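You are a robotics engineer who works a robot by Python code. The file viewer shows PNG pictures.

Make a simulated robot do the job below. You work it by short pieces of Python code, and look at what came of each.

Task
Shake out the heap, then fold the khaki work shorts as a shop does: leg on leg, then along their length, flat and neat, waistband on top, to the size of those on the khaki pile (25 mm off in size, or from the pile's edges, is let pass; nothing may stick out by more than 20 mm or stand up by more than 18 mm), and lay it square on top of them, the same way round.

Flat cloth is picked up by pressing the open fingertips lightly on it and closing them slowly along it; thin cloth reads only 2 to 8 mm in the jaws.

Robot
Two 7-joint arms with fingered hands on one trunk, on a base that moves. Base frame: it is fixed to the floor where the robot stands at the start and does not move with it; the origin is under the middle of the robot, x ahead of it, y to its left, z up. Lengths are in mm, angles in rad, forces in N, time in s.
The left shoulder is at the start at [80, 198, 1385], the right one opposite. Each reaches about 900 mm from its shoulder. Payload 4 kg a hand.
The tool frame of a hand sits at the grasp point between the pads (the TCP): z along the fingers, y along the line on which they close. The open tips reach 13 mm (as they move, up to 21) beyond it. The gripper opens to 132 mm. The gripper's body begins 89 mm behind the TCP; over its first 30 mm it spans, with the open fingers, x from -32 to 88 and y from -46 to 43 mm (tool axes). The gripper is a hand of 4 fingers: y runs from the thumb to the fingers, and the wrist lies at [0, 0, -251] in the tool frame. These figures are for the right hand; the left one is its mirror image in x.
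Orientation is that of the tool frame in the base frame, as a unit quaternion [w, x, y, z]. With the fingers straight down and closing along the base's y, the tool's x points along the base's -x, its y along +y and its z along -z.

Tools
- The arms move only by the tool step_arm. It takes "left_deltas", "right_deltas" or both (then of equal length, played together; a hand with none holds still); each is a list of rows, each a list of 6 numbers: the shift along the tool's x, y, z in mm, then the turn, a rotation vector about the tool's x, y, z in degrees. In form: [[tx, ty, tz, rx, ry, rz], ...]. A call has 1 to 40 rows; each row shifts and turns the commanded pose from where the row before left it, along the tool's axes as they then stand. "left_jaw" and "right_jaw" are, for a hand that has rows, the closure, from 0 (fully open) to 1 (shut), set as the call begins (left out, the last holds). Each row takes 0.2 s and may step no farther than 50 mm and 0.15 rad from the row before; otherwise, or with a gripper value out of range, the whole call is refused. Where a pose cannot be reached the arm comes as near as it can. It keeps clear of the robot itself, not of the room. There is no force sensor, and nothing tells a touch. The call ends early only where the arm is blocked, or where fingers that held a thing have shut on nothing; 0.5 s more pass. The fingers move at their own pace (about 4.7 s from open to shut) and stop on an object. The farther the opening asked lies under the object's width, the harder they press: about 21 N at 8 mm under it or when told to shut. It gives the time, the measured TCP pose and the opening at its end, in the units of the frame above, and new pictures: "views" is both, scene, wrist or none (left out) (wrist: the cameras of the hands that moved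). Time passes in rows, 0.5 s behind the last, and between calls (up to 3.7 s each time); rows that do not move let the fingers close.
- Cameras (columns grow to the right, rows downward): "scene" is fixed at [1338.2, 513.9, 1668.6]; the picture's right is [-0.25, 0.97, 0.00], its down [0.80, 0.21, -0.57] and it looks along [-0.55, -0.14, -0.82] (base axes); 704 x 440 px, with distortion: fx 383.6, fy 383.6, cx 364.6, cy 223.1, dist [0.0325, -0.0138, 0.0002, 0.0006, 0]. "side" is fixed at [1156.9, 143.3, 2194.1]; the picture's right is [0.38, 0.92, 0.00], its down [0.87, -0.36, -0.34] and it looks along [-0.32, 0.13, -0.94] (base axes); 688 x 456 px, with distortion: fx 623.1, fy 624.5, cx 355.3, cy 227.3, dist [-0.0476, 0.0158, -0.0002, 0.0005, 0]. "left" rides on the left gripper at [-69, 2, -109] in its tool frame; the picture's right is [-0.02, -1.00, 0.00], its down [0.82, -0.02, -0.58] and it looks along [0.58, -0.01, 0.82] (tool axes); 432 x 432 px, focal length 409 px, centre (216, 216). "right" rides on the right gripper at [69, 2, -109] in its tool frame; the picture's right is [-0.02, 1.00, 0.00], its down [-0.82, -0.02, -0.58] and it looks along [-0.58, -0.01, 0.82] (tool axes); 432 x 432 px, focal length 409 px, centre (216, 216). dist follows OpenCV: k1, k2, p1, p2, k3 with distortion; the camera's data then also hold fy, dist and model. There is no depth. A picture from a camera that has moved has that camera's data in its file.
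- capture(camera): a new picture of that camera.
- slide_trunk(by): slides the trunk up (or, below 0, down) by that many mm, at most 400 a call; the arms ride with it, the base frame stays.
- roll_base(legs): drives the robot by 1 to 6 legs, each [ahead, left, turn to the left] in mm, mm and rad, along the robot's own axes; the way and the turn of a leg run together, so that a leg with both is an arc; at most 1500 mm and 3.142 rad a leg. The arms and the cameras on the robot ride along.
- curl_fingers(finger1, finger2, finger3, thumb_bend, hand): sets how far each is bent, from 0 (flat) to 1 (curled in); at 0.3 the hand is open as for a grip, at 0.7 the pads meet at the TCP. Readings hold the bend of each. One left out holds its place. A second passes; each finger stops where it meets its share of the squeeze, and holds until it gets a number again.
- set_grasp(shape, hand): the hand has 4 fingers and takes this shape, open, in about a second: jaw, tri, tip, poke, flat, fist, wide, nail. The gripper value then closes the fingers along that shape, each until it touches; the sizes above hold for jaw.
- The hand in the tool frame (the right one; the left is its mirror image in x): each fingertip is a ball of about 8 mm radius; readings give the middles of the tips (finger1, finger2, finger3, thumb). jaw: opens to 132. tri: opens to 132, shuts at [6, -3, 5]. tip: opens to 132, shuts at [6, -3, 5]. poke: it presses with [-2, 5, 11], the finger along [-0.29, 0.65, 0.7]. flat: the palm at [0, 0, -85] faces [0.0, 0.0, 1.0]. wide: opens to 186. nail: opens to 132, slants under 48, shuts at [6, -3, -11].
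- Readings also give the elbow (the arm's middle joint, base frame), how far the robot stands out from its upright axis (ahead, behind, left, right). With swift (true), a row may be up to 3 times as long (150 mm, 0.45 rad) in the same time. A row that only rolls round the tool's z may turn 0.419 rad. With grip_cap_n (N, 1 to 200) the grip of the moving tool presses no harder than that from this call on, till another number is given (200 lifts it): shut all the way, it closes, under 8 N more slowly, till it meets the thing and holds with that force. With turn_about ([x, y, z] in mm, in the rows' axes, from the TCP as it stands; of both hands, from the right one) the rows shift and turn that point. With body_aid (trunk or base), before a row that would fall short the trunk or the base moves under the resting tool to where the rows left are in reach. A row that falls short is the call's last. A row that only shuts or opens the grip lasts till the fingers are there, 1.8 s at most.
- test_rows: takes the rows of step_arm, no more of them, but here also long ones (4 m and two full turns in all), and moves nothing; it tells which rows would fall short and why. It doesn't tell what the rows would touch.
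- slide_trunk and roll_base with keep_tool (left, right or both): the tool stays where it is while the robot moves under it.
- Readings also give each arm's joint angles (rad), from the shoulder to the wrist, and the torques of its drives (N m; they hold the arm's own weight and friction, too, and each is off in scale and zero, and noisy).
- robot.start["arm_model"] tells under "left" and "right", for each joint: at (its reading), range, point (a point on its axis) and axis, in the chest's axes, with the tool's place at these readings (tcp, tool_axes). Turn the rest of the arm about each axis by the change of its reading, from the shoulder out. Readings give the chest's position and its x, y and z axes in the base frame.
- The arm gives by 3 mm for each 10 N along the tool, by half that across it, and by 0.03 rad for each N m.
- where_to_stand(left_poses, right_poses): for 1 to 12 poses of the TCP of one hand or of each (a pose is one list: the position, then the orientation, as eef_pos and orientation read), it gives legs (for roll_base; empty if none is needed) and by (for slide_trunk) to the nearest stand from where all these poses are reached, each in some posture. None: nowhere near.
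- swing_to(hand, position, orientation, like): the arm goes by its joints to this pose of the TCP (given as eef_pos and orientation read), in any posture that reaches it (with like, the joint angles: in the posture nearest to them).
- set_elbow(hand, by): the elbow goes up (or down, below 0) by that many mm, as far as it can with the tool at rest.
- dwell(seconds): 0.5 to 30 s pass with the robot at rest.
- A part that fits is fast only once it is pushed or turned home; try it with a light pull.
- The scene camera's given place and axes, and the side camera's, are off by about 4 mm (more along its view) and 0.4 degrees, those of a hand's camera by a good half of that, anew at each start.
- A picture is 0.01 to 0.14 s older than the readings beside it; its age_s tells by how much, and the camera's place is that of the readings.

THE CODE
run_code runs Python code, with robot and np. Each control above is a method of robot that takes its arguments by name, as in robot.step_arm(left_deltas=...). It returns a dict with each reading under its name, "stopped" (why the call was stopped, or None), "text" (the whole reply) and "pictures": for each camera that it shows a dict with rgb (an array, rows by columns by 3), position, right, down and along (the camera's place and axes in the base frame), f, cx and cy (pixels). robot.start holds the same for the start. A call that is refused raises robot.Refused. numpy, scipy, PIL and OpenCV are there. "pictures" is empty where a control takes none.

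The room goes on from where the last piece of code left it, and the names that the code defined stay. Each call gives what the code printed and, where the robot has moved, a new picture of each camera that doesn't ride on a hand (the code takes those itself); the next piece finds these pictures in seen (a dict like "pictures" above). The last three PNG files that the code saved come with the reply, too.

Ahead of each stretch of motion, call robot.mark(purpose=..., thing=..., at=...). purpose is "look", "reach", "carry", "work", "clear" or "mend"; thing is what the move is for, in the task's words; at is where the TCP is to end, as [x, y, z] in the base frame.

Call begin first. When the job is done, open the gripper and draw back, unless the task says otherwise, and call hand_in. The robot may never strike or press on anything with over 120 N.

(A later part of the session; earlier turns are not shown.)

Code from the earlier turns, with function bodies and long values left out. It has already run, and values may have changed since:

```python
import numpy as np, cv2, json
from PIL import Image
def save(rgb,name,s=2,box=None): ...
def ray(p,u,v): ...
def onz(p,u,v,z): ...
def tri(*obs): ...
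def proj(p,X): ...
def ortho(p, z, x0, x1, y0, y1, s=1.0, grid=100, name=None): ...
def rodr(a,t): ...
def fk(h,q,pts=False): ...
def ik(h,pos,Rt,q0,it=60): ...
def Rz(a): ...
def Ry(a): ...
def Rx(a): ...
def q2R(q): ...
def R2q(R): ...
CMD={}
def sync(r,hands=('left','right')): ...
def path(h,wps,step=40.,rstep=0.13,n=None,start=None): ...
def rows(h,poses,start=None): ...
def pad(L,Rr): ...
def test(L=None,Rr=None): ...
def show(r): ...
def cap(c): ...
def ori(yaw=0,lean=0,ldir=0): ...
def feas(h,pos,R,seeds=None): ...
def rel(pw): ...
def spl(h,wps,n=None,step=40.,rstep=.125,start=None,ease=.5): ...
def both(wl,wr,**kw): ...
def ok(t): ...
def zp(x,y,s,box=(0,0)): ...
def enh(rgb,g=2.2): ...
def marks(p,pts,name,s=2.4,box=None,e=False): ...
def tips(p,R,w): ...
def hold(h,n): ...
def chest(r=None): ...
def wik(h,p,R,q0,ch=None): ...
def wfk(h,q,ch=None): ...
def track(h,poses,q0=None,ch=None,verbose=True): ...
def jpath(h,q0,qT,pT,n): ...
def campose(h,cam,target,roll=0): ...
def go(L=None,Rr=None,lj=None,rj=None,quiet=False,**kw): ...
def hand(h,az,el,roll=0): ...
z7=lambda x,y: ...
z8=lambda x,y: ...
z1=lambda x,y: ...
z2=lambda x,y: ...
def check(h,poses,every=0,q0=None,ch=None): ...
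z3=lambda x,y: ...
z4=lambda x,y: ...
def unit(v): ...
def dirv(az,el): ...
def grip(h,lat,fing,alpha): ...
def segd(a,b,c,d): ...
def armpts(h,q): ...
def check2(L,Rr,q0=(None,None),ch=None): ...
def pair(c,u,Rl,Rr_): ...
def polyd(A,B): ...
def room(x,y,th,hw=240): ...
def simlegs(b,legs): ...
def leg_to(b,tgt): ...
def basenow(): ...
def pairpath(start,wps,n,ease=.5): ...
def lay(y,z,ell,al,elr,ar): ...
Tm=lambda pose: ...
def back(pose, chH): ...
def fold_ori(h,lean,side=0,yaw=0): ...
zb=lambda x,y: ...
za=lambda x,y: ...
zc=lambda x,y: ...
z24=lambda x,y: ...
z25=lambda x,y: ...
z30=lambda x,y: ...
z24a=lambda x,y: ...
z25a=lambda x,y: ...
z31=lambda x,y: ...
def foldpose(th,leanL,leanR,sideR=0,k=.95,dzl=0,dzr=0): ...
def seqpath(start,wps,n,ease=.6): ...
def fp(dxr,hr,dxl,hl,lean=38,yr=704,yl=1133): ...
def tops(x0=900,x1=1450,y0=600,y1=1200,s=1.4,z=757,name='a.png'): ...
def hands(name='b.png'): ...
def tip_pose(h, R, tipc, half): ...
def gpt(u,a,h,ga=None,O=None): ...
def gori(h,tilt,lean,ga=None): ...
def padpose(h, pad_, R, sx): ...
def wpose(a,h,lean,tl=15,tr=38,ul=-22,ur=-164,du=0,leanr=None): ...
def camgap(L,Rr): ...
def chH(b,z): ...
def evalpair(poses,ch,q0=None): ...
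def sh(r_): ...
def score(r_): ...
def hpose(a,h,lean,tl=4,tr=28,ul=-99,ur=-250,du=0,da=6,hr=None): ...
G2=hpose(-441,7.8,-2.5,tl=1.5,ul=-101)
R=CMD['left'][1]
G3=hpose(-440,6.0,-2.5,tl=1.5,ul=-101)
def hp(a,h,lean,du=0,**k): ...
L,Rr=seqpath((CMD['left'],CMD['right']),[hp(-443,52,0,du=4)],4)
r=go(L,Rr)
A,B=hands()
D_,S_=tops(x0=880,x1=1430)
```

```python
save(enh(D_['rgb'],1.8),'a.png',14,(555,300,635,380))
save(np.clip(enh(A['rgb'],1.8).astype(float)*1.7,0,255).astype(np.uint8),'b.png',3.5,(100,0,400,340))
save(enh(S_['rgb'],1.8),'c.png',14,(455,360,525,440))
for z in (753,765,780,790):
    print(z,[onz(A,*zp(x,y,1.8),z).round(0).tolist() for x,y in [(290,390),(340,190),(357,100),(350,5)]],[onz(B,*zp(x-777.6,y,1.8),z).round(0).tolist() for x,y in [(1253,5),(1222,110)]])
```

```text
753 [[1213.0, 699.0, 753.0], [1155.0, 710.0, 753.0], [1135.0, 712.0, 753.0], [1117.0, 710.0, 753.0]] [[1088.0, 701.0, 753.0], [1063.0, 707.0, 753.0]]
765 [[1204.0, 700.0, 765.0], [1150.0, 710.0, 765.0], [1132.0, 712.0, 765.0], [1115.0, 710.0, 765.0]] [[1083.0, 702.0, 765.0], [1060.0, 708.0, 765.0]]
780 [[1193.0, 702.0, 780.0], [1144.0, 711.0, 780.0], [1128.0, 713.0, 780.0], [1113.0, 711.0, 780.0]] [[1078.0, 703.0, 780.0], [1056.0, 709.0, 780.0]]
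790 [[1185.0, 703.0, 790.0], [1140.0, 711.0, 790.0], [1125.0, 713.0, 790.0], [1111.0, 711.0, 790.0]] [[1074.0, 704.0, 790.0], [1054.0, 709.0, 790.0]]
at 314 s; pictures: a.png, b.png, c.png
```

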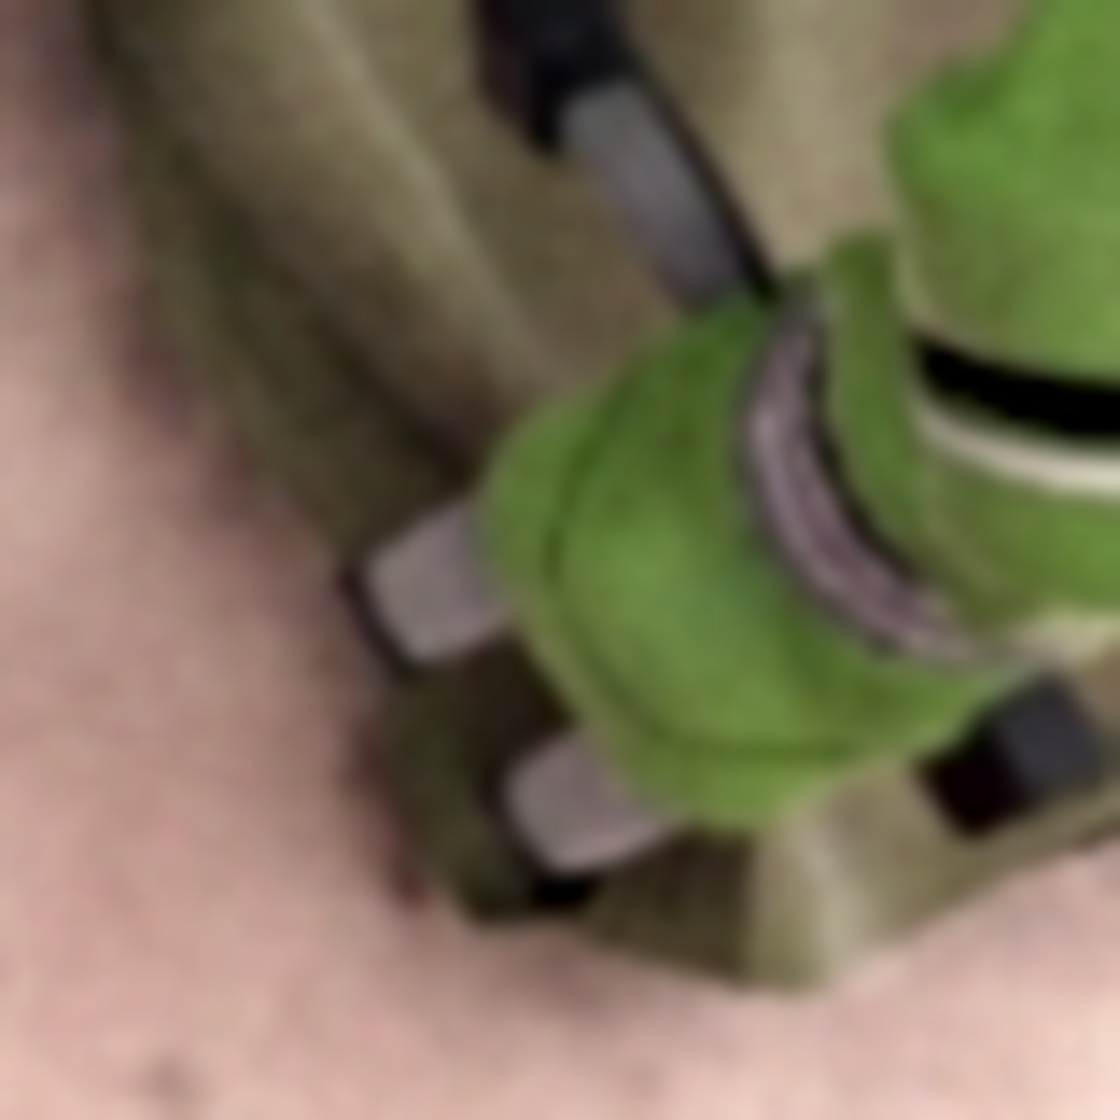

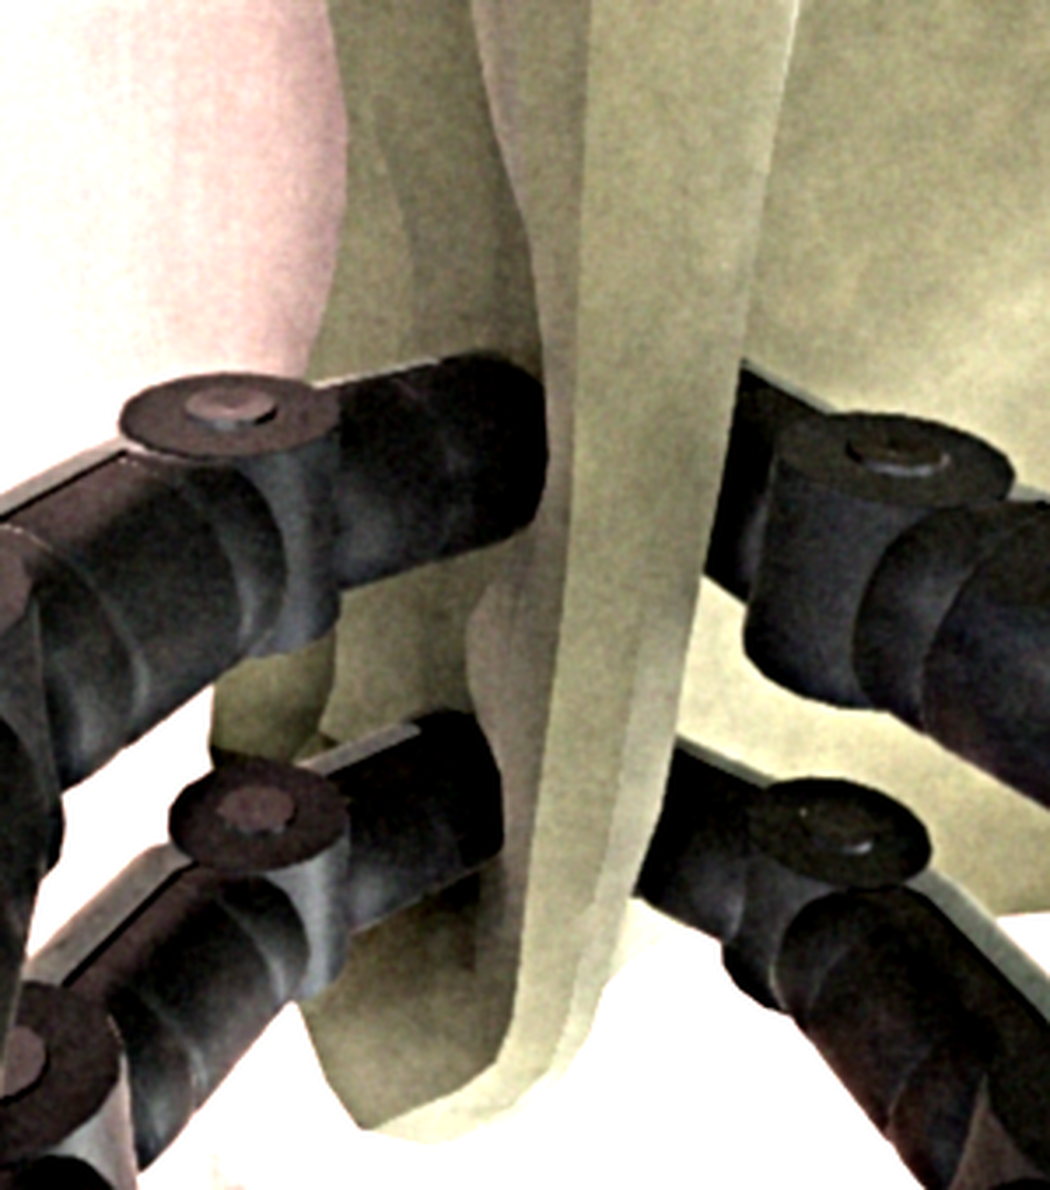

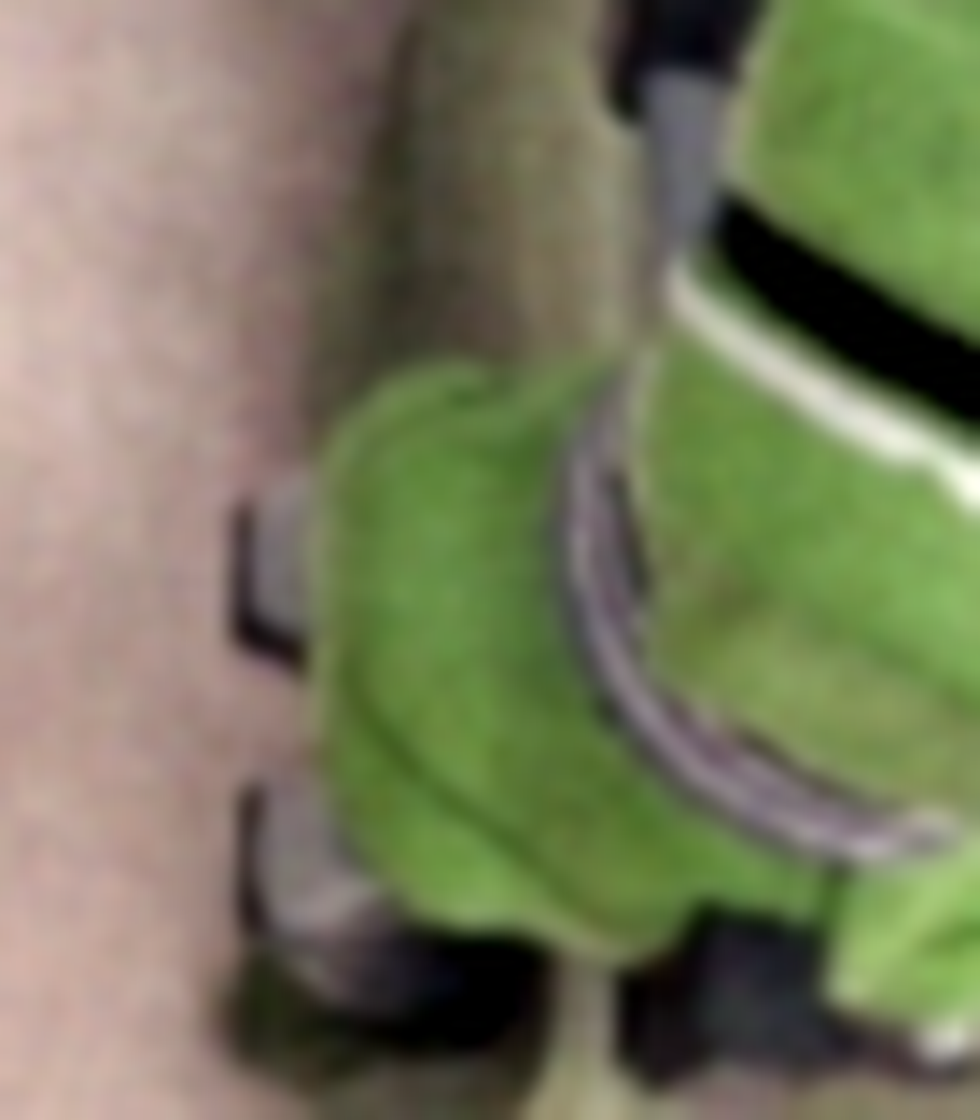

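```python
a_=(A,*zp(212,748,3.5,(100,0)))
for d in [(475,915),(430,880),(380,760)]:
    print(d,tri(a_,(D_,*zp(*d,14,(555,300)))))
print(tri(a_,(S_,*zp(232,1045,14,(455,360)))), tri(a_,(S_,*zp(225,1000,14,(455,360)))))
# hem edge between the hands: side camera vs hand cameras
for z in (753,765,780,790):
    print(z,[onz(D_,*zp(*d,14,(555,300)),z).round(0).tolist() for d in [(335,560),(230,430),(130,250)]],[onz(S_,*zp(*d,14,(455,360)),z).round(0).tolist() for d in [(310,350),(360,150)]])
```

```text
(475, 915) (array([1188.6,  700.2,  781.5]), [2.0, 2.0])
(430, 880) (array([1182.7,  697.9,  785.7]), [5.6, 5.6])
(380, 760) (array([1164.9,  696.3,  805. ]), [10.0, 10.0])
(array([1192. ,  700. ,  778.2]), [1.4, 1.4]) (array([1187.7,  699.1,  783. ]), [3.0, 3.0])
753 [[1128.0, 717.0, 753.0], [1102.0, 711.0, 753.0], [1069.0, 710.0, 753.0]] [[1087.0, 707.0, 753.0], [1054.0, 712.0, 753.0]]
765 [[1128.0, 712.0, 765.0], [1103.0, 706.0, 765.0], [1070.0, 706.0, 765.0]] [[1090.0, 704.0, 765.0], [1057.0, 709.0, 765.0]]
780 [[1129.0, 706.0, 780.0], [1103.0, 700.0, 780.0], [1070.0, 700.0, 780.0]] [[1094.0, 701.0, 780.0], [1062.0, 706.0, 780.0]]
790 [[1129.0, 702.0, 790.0], [1104.0, 697.0, 790.0], [1071.0, 696.0, 790.0]] [[1097.0, 699.0, 790.0], [1065.0, 704.0, 790.0]]
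at 314 s; pictures: none, as the robot has not moved
```

```python
w=[hp(-448,110,0,du=15,da=-2),hp(-456,188,0,du=32,da=-6)]
robot.mark(purpose='work',thing='khaki work shorts',at=w[-1][0][0].round().tolist())
L,Rr=seqpath((CMD['left'],CMD['right']),w,9)
check2(L,Rr);t=test(L,Rr)
if ok(t):
    r=go(L,Rr)
    print(r['left_fingertips'],r['right_fingertips'])
    A,B=hands();D_,S_=tops(x0=880,x1=1430)
```

```text
left n 9 maxerr 0.4 elbow x min 347 j3 x min 178 wrist dist 582..599 j5 0.74..0.86 j6 -2.36..-2.18 j7 0.25..0.34 end [-0.05  1.    0.8   0.08  0.86 -2.36  0.34]
right n 9 maxerr 0.5 elbow x min 234 j3 x min 81 wrist dist 458..479 j5 1.02..1.19 j6 -2.35..-2.09 j7 1.69..1.91 end [-0.3   0.3   1.13  0.83  1.19 -2.35  1.91]
arm gap [153, 153, 153, 153, 153] hand dist 153..153
every row is in reach
left fingertips at the last pose, as now bent (base frame): [[1172.0, 711.0, 939.0], [1208.0, 713.0, 938.0], [1207.0, 730.0, 939.0], [1170.0, 729.0, 938.0]]
right fingertips at the last pose, as now bent (base frame): [[1056.0, 689.0, 954.0], [1023.0, 689.0, 938.0], [1022.0, 708.0, 938.0], [1055.0, 698.0, 954.0]]
t 316.6 stopped None base [637.3, 1152.1, -0.915] chest [638.7, 1147.5, 1158.7]
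  left [1190.6, 710.8, 943.0] err [ 1.8 -0.7 -1. ] 0.2 w 13.3 q [-0.05, 1.01, 0.8, 0.05, 0.84, -2.34, 0.33] elb [1009.0, 962.0, 1144.0]
  right [1036.6, 695.0, 950.4] err [ 0.3  0.1 -1. ] 0.2 w 0.0 q [-0.3, 0.28, 1.16, 0.8, 1.18, -2.34, 1.89] elb [704.0, 841.0, 1012.0]
[[-18.6, -1.7, 2.8], [17.3, -1.3, 5.9], [17.9, -18.0, 3.9], [-18.7, -18.9, 3.8]] [[18.5, 7.2, 5.8], [-17.7, 5.9, 5.1], [-17.7, -13.8, 4.1], [18.4, -2.5, 5.3]]
at 317 s; pictures: scene, side, b.png, a.png
```

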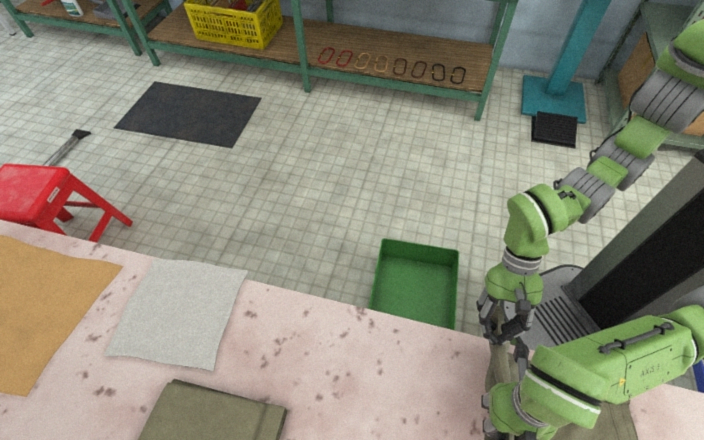

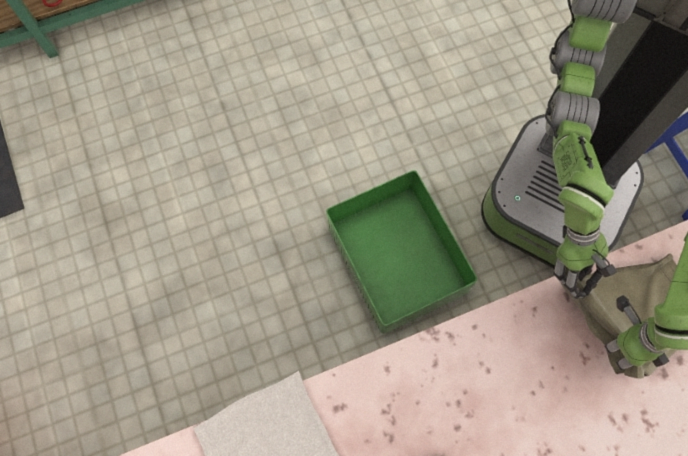

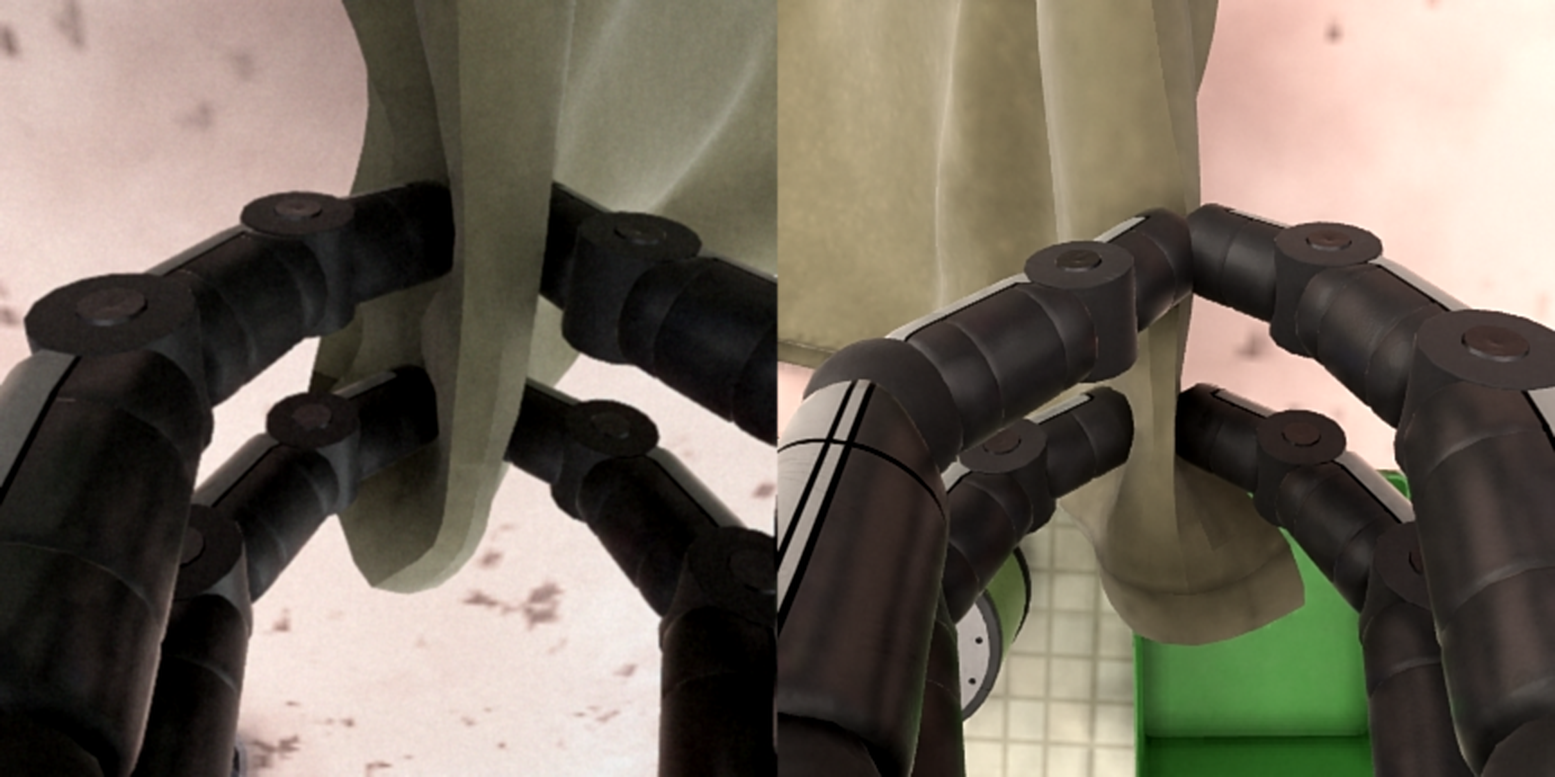

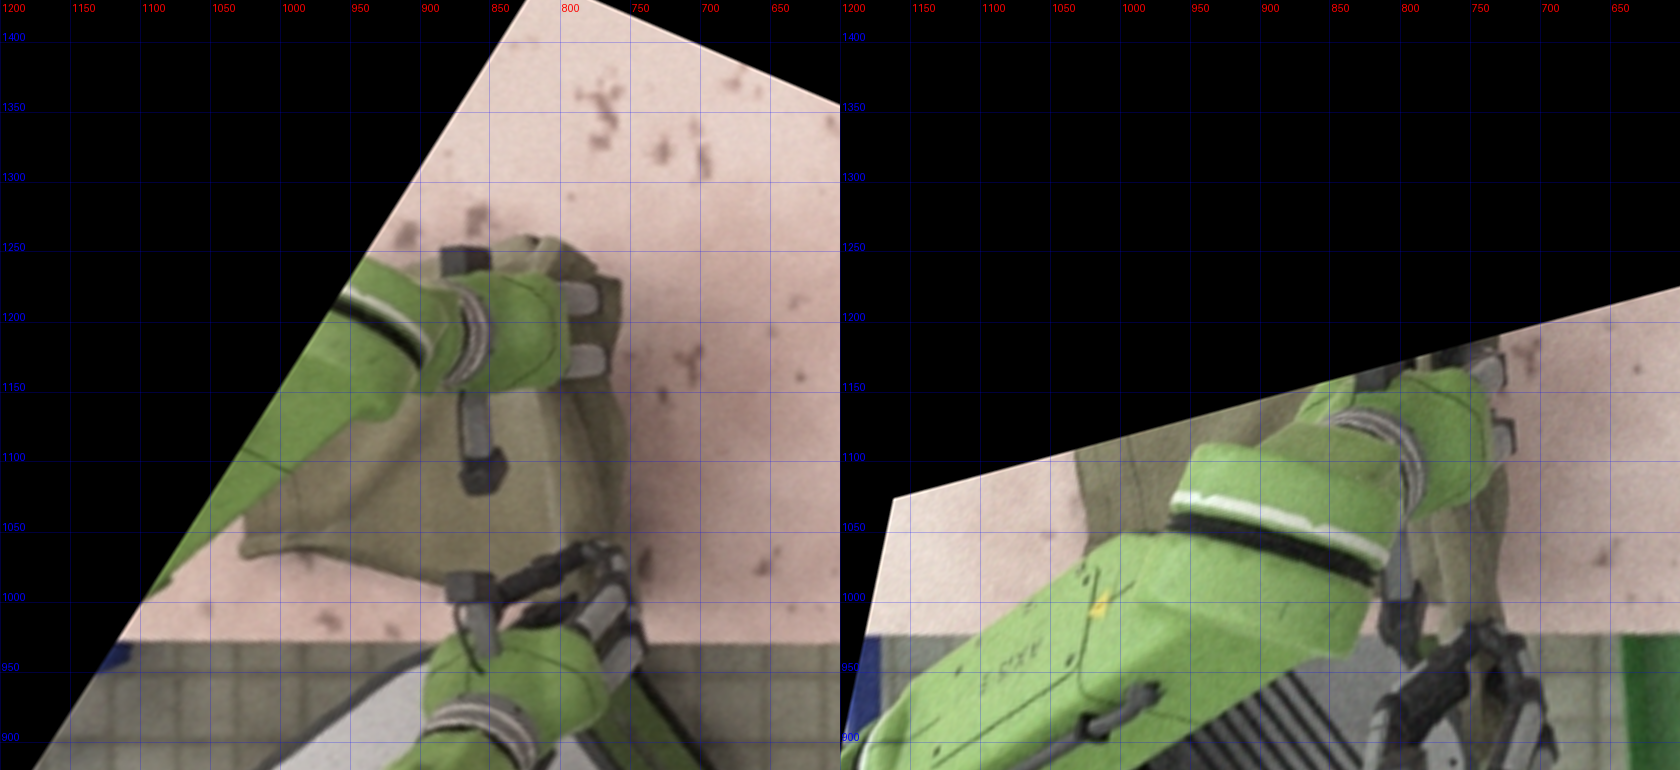

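```python
Image.fromarray(np.hstack([ortho(D_,759,980,1280,860,1080,3,grid=20),ortho(S_,759,980,1280,860,1080,3,grid=20)])).save('a.png')
GO=np.array([1215.,1056.,0]);GA=10.
def gco(p): return (Rz(-GA)@(np.array(p)-GO)).round(0)
for h in('left','right'): print(h,gco(CMD[h][0]+CMD[h][1]@np.array([-18,0,5.])))
w=[hp(-292,168,2,da=6,ur=-252),hp(-255,154,10,da=7,ur=-252),hp(-205,132,22,da=9,ur=-252),hp(-162,90,33,da=11,ur=-252),hp(-140,50,39,da=13,ur=-252),hp(-131,32,40,da=13,ur=-252)]
L,Rr=seqpath((CMD['left'],CMD['right']),w,16)
check2(L,Rr);print(camgap(L,Rr).round());t=test(L,Rr)
```

```text
left [-103. -333.  938.]
right [-252. -323.  938.]
left n 16 maxerr 0.5 elbow x min 84 j3 x min -25 wrist dist 351..586 j5 0.87..1.07 j6 -2.38..-1.72 j7 -0.37..0.42 end [ 0.48 -0.78  1.37  1.3   1.07 -1.72 -0.37]
right n 16 maxerr 0.4 elbow x min 98 j3 x min 46 wrist dist 358..472 j5 -0.09..1.18 j6 -2.34..-1.73 j7 1.75..1.87 end [-1.1  -0.36  0.8   1.58 -0.09 -1.73  1.83]
arm gap [154, 155, 155, 155, 155, 155, 155, 155] hand dist 154..156
[38. 39. 39. 40. 40. 40. 40. 41. 41. 41. 42. 42. 43. 43. 43. 43.]
every row is in reach
left fingertips at the last pose, as now bent (base frame): [[1139.0, 910.0, 782.0], [1174.0, 916.0, 781.0], [1172.0, 929.0, 770.0], [1135.0, 923.0, 769.0]]
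right fingertips at the last pose, as now bent (base frame): [[1018.0, 907.0, 798.0], [988.0, 893.0, 785.0], [985.0, 907.0, 773.0], [1016.0, 914.0, 793.0]]
at 317 s; pictures: scene, side, a.png
```

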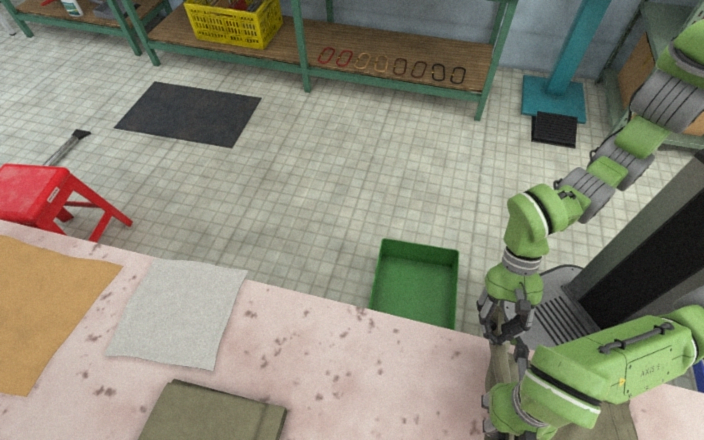

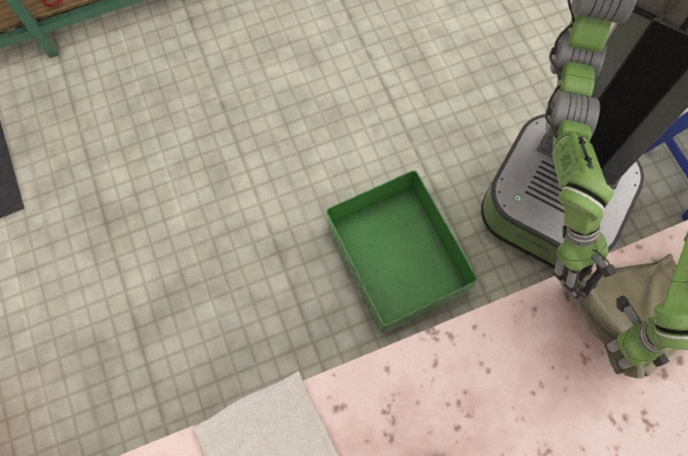

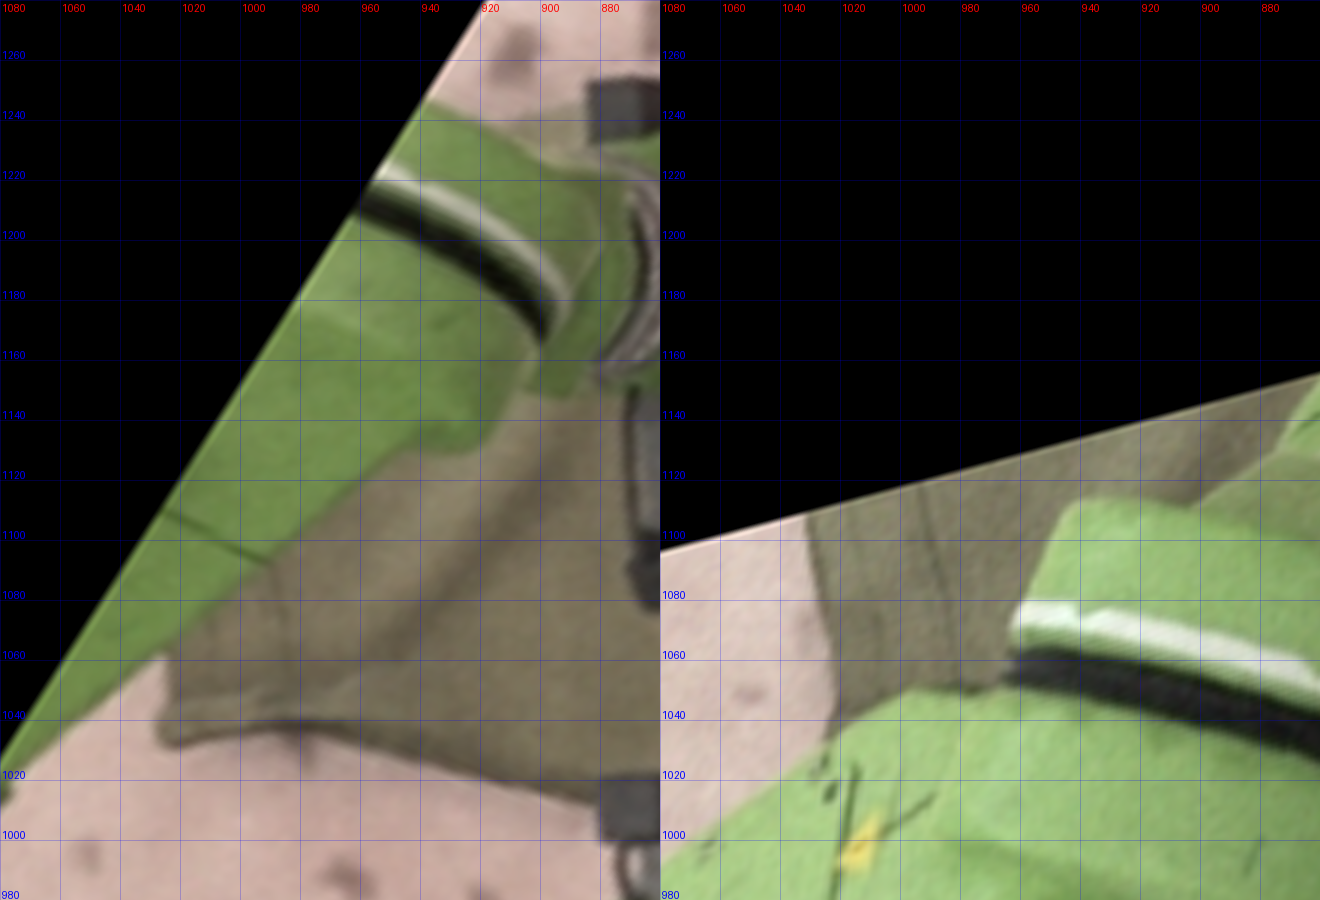

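```python
GO=np.array([1216.,1052.,0]);GA=8.5
for h in('left','right'): print(h,gco(CMD[h][0]+CMD[h][1]@np.array([-18,0,5.])))
k=dict(ul=-100,ur=-250)
w=[hp(-292,168,2,da=5,**k),hp(-255,154,9,da=7,**k),hp(-205,132,20,da=9,**k),hp(-162,90,29,da=11,**k),hp(-140,50,34,da=13,**k),hp(-132,33,35,da=13,**k)]
L,Rr=seqpath((CMD['left'],CMD['right']),w,16)
check2(L,Rr);t=test(L,Rr)
if ok(t):
    robot.mark(purpose='work',thing='khaki work shorts',at=w[-1][0][0].round().tolist())
    r=go(L,Rr)
    A,B=hands();D_,S_=tops(x0=880,x1=1330,y0=680,y1=1120,s=1.9,z=760)
```

```text
left [ -95. -331.  938.]
right [-244. -326.  938.]
left n 16 maxerr 0.4 elbow x min 98 j3 x min -22 wrist dist 358..586 j5 0.87..1.04 j6 -2.39..-1.82 j7 -0.29..0.41 end [ 0.43 -0.73  1.41  1.24  1.04 -1.82 -0.29]
right n 16 maxerr 0.4 elbow x min 103 j3 x min 45 wrist dist 359..470 j5 0.02..1.18 j6 -2.34..-1.78 j7 1.80..1.88 end [-1.07 -0.36  0.85  1.56  0.02 -1.78  1.86]
arm gap [154, 154, 154, 154, 154, 154, 154, 154] hand dist 153..155
every row is in reach
left fingertips at the last pose, as now bent (base frame): [[1137.0, 908.0, 783.0], [1173.0, 913.0, 782.0], [1171.0, 927.0, 773.0], [1134.0, 922.0, 772.0]]
right fingertips at the last pose, as now bent (base frame): [[1018.0, 906.0, 800.0], [987.0, 893.0, 785.0], [984.0, 909.0, 775.0], [1016.0, 913.0, 795.0]]
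t 321.1 stopped None base [637.3, 1152.1, -0.915] chest [637.3, 1150.1, 1156.7]
  left [1155.2, 911.3, 786.2] err [ 1.4 -1.1 -1.8] 0.3 w 13.5 q [0.43, -0.76, 1.47, 1.18, 1.02, -1.78, -0.31] elb [861.0, 1196.0, 931.0]
  right [998.8, 907.3, 792.9] err [ 0.2  0.6 -1.1] 0.3 w 0.0 q [-1.06, -0.37, 0.87, 1.54, 0.02, -1.78, 1.86] elb [577.0, 973.9, 870.0]
at 321 s; pictures: scene, side, b.png, a.png
```

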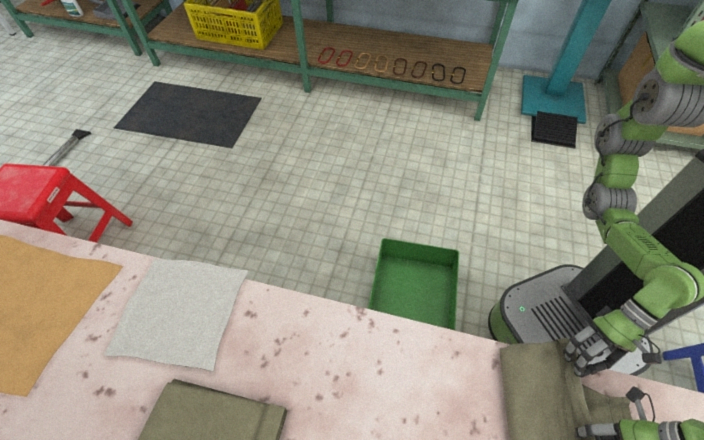

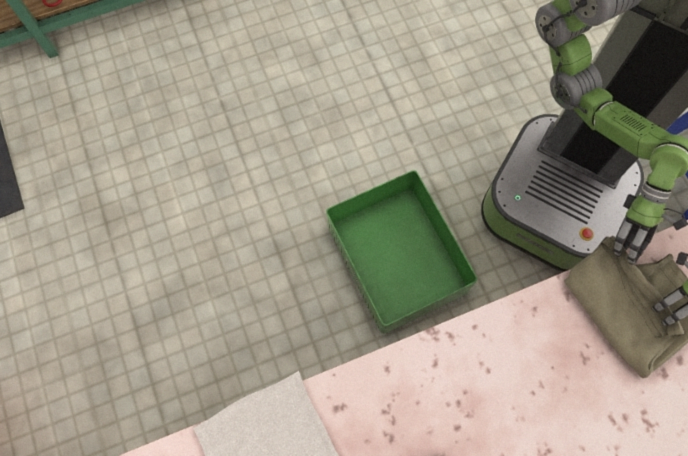

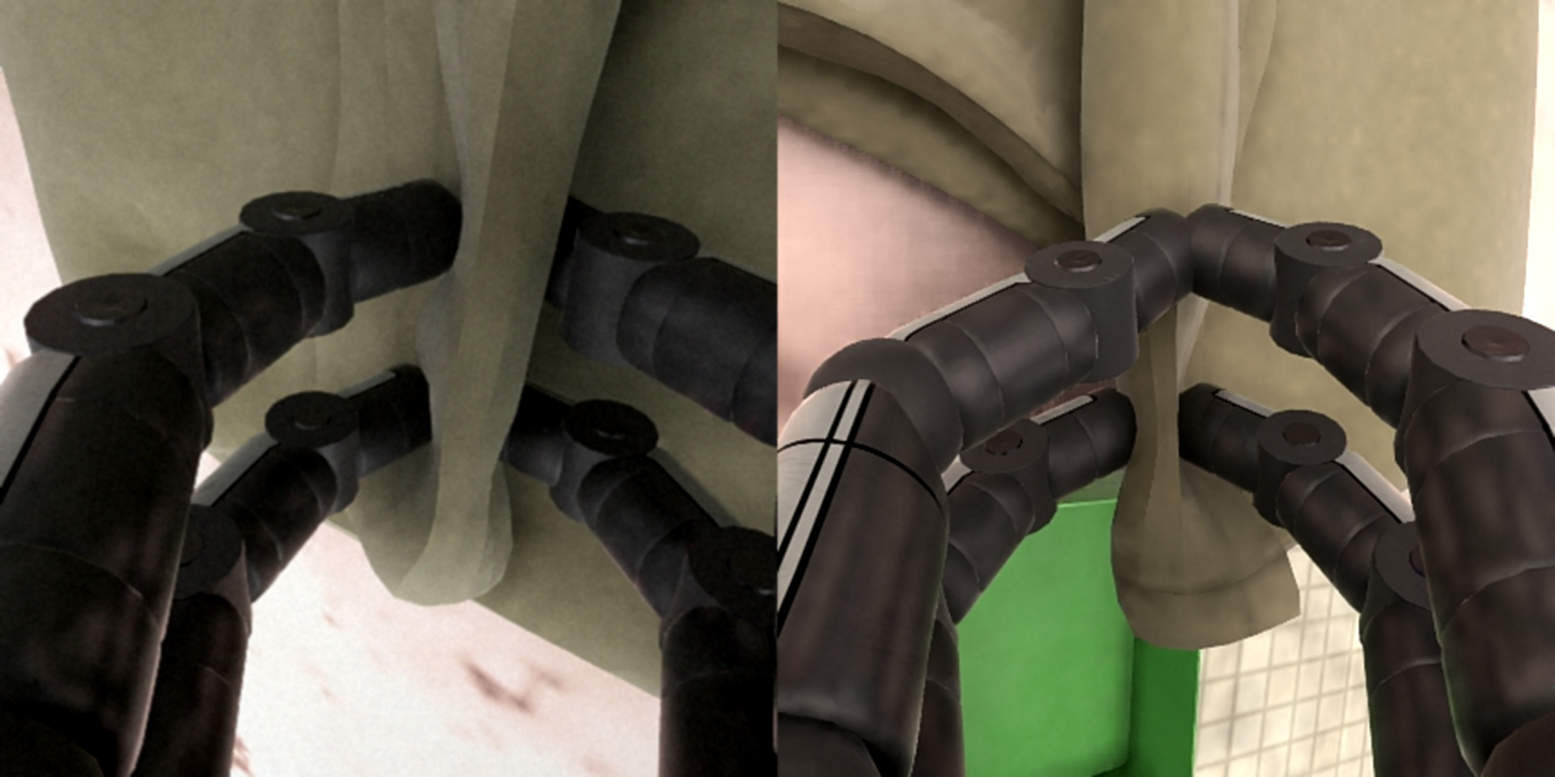

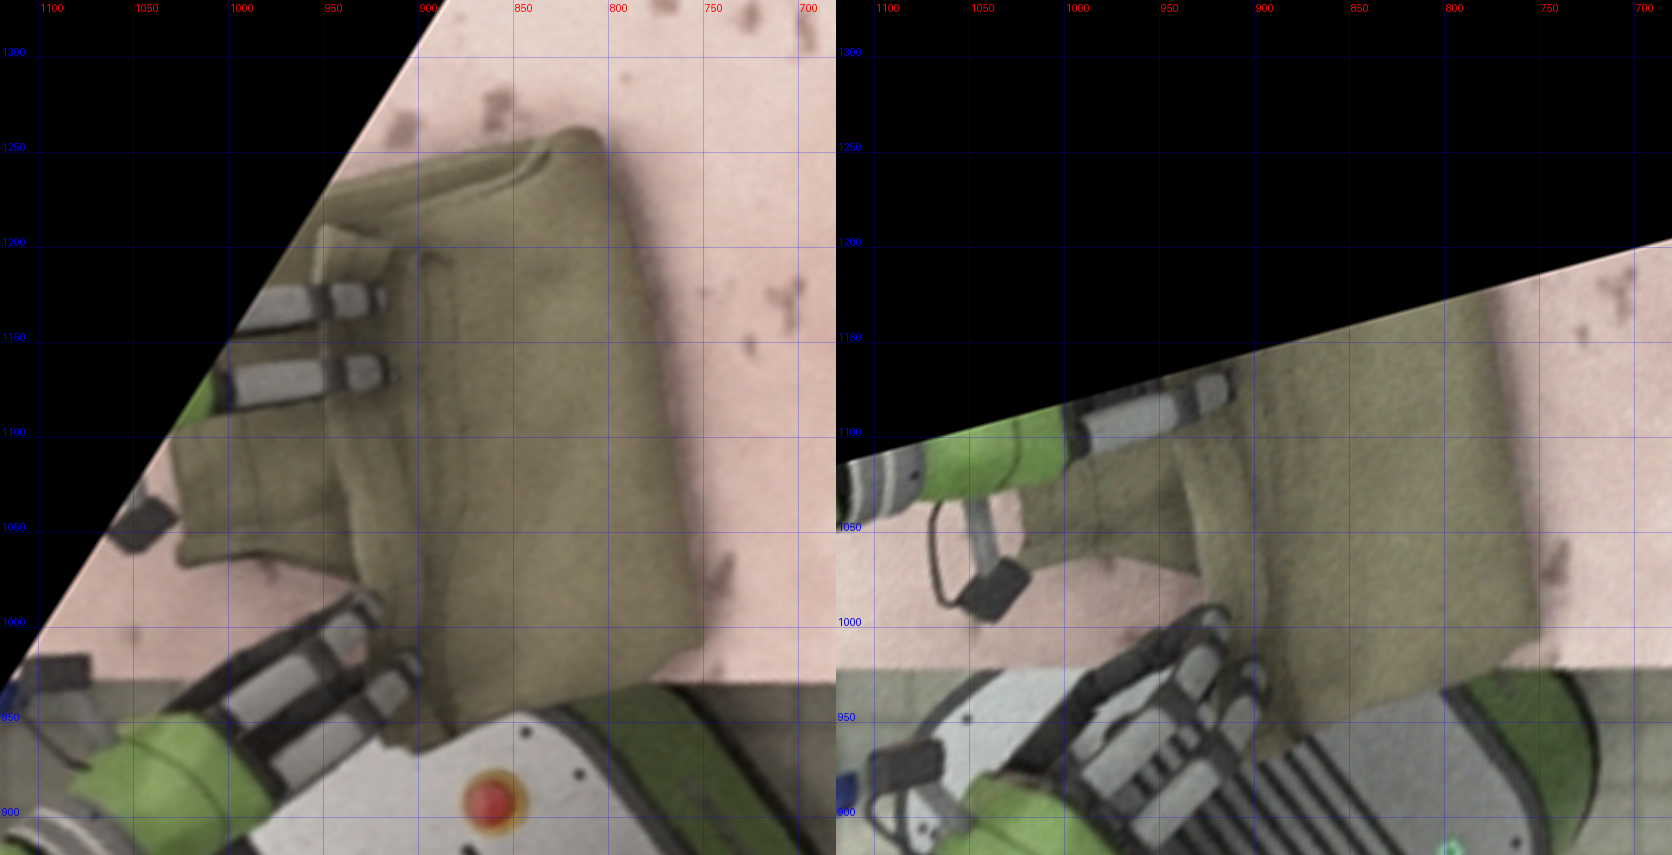

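```python
pl,Rl=CMD['left'];pr,Rr_=CMD['right']
up=np.array([0,0,1.])
endp=hp(-105,115,25,da=13,**k)
robot.mark(purpose='clear',thing='khaki work shorts',at=endp[0][0].round().tolist())
L=path('left',[(pl+up*4,None,3),(pl+up*4,None,4)]);Rr=path('right',[(pr+up*3,None,3),(pr+up*3,None,4)])
m1=((pl+up*6-Rl[:,2]*35,Rl),(pr+up*5-Rr_[:,2]*35,Rr_))
L2,R2=seqpath((L[-1],Rr[-1]),[m1,endp],6)
L+=L2;Rr+=R2
check2(L,Rr);print(camgap(L,Rr).round());t=test(L,Rr)
```

```text
left n 13 maxerr 0.2 elbow x min 92 j3 x min -31 wrist dist 332..361 j5 1.02..1.19 j6 -2.33..-1.79 j7 -0.31..0.10 end [ 0.4  -0.66  1.64  1.18  1.19 -2.33  0.1 ]
right n 13 maxerr 0.3 elbow x min 98 j3 x min 47 wrist dist 345..384 j5 0.02..0.38 j6 -2.16..-1.78 j7 1.85..2.01 end [-1.04 -0.34  1.12  1.52  0.38 -2.16  2.01]
arm gap [154, 154, 154, 154, 164, 167, 154] hand dist 155..170
[42. 42. 42. 42. 42. 42. 42. 48. 53. 54. 52. 47. 41.]
every row is in reach
left fingertips at the last pose, as now bent (base frame): [[1133.0, 934.0, 865.0], [1169.0, 939.0, 864.0], [1166.0, 954.0, 858.0], [1130.0, 950.0, 857.0]]
right fingertips at the last pose, as now bent (base frame): [[1014.0, 929.0, 882.0], [983.0, 919.0, 867.0], [980.0, 936.0, 860.0], [1013.0, 938.0, 879.0]]
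at 321 s; pictures: scene, side
```

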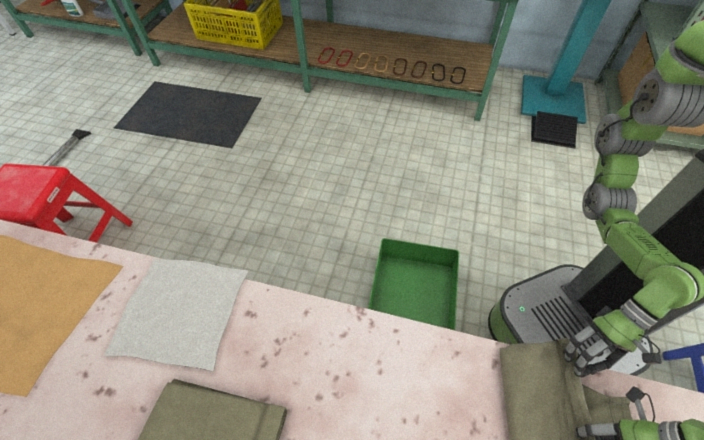

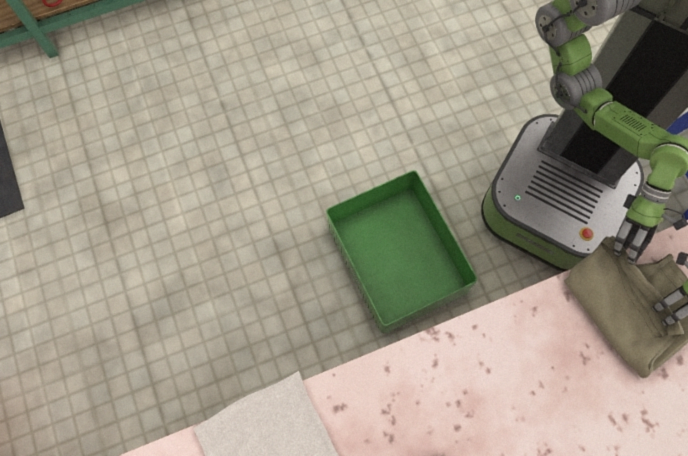

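```python
endp=hp(-118,110,27,da=13,**k)
L=path('left',[(pl+up*4,None,3),(pl+up*4,None,4)]);Rr=path('right',[(pr+up*3,None,3),(pr+up*3,None,4)])
L2,R2=seqpath((L[-1],Rr[-1]),[m1,endp],6)
L+=L2;Rr+=R2
r=go(L,Rr,lj=.72,rj=.72)
A,B=hands();D_,S_=tops(x0=880,x1=1330,y0=680,y1=1120,s=1.9,z=760)
```

```text
t 323.2 stopped stopped in row 8 (left hand): the arm was blocked (arm near the robot's body); the commanded pose is now the measured one base [637.3, 1152.1, -0.915] chest [637.3, 1150.1, 1156.7]
  left [1154.7, 911.3, 789.9] err [  2.9 -14.3 -75.5] 8.2 w 36.5 q [0.43, -0.76, 1.48, 1.18, 1.02, -1.79, -0.3] elb [861.0, 1196.0, 932.0]
  right [998.6, 907.6, 795.8] err [  1.8 -11.4 -76.2] 7.9 w 37.4 q [-1.06, -0.37, 0.88, 1.54, 0.03, -1.79, 1.86] elb [578.0, 975.0, 871.0]
at 323 s; pictures: scene, side, b.png, a.png
```

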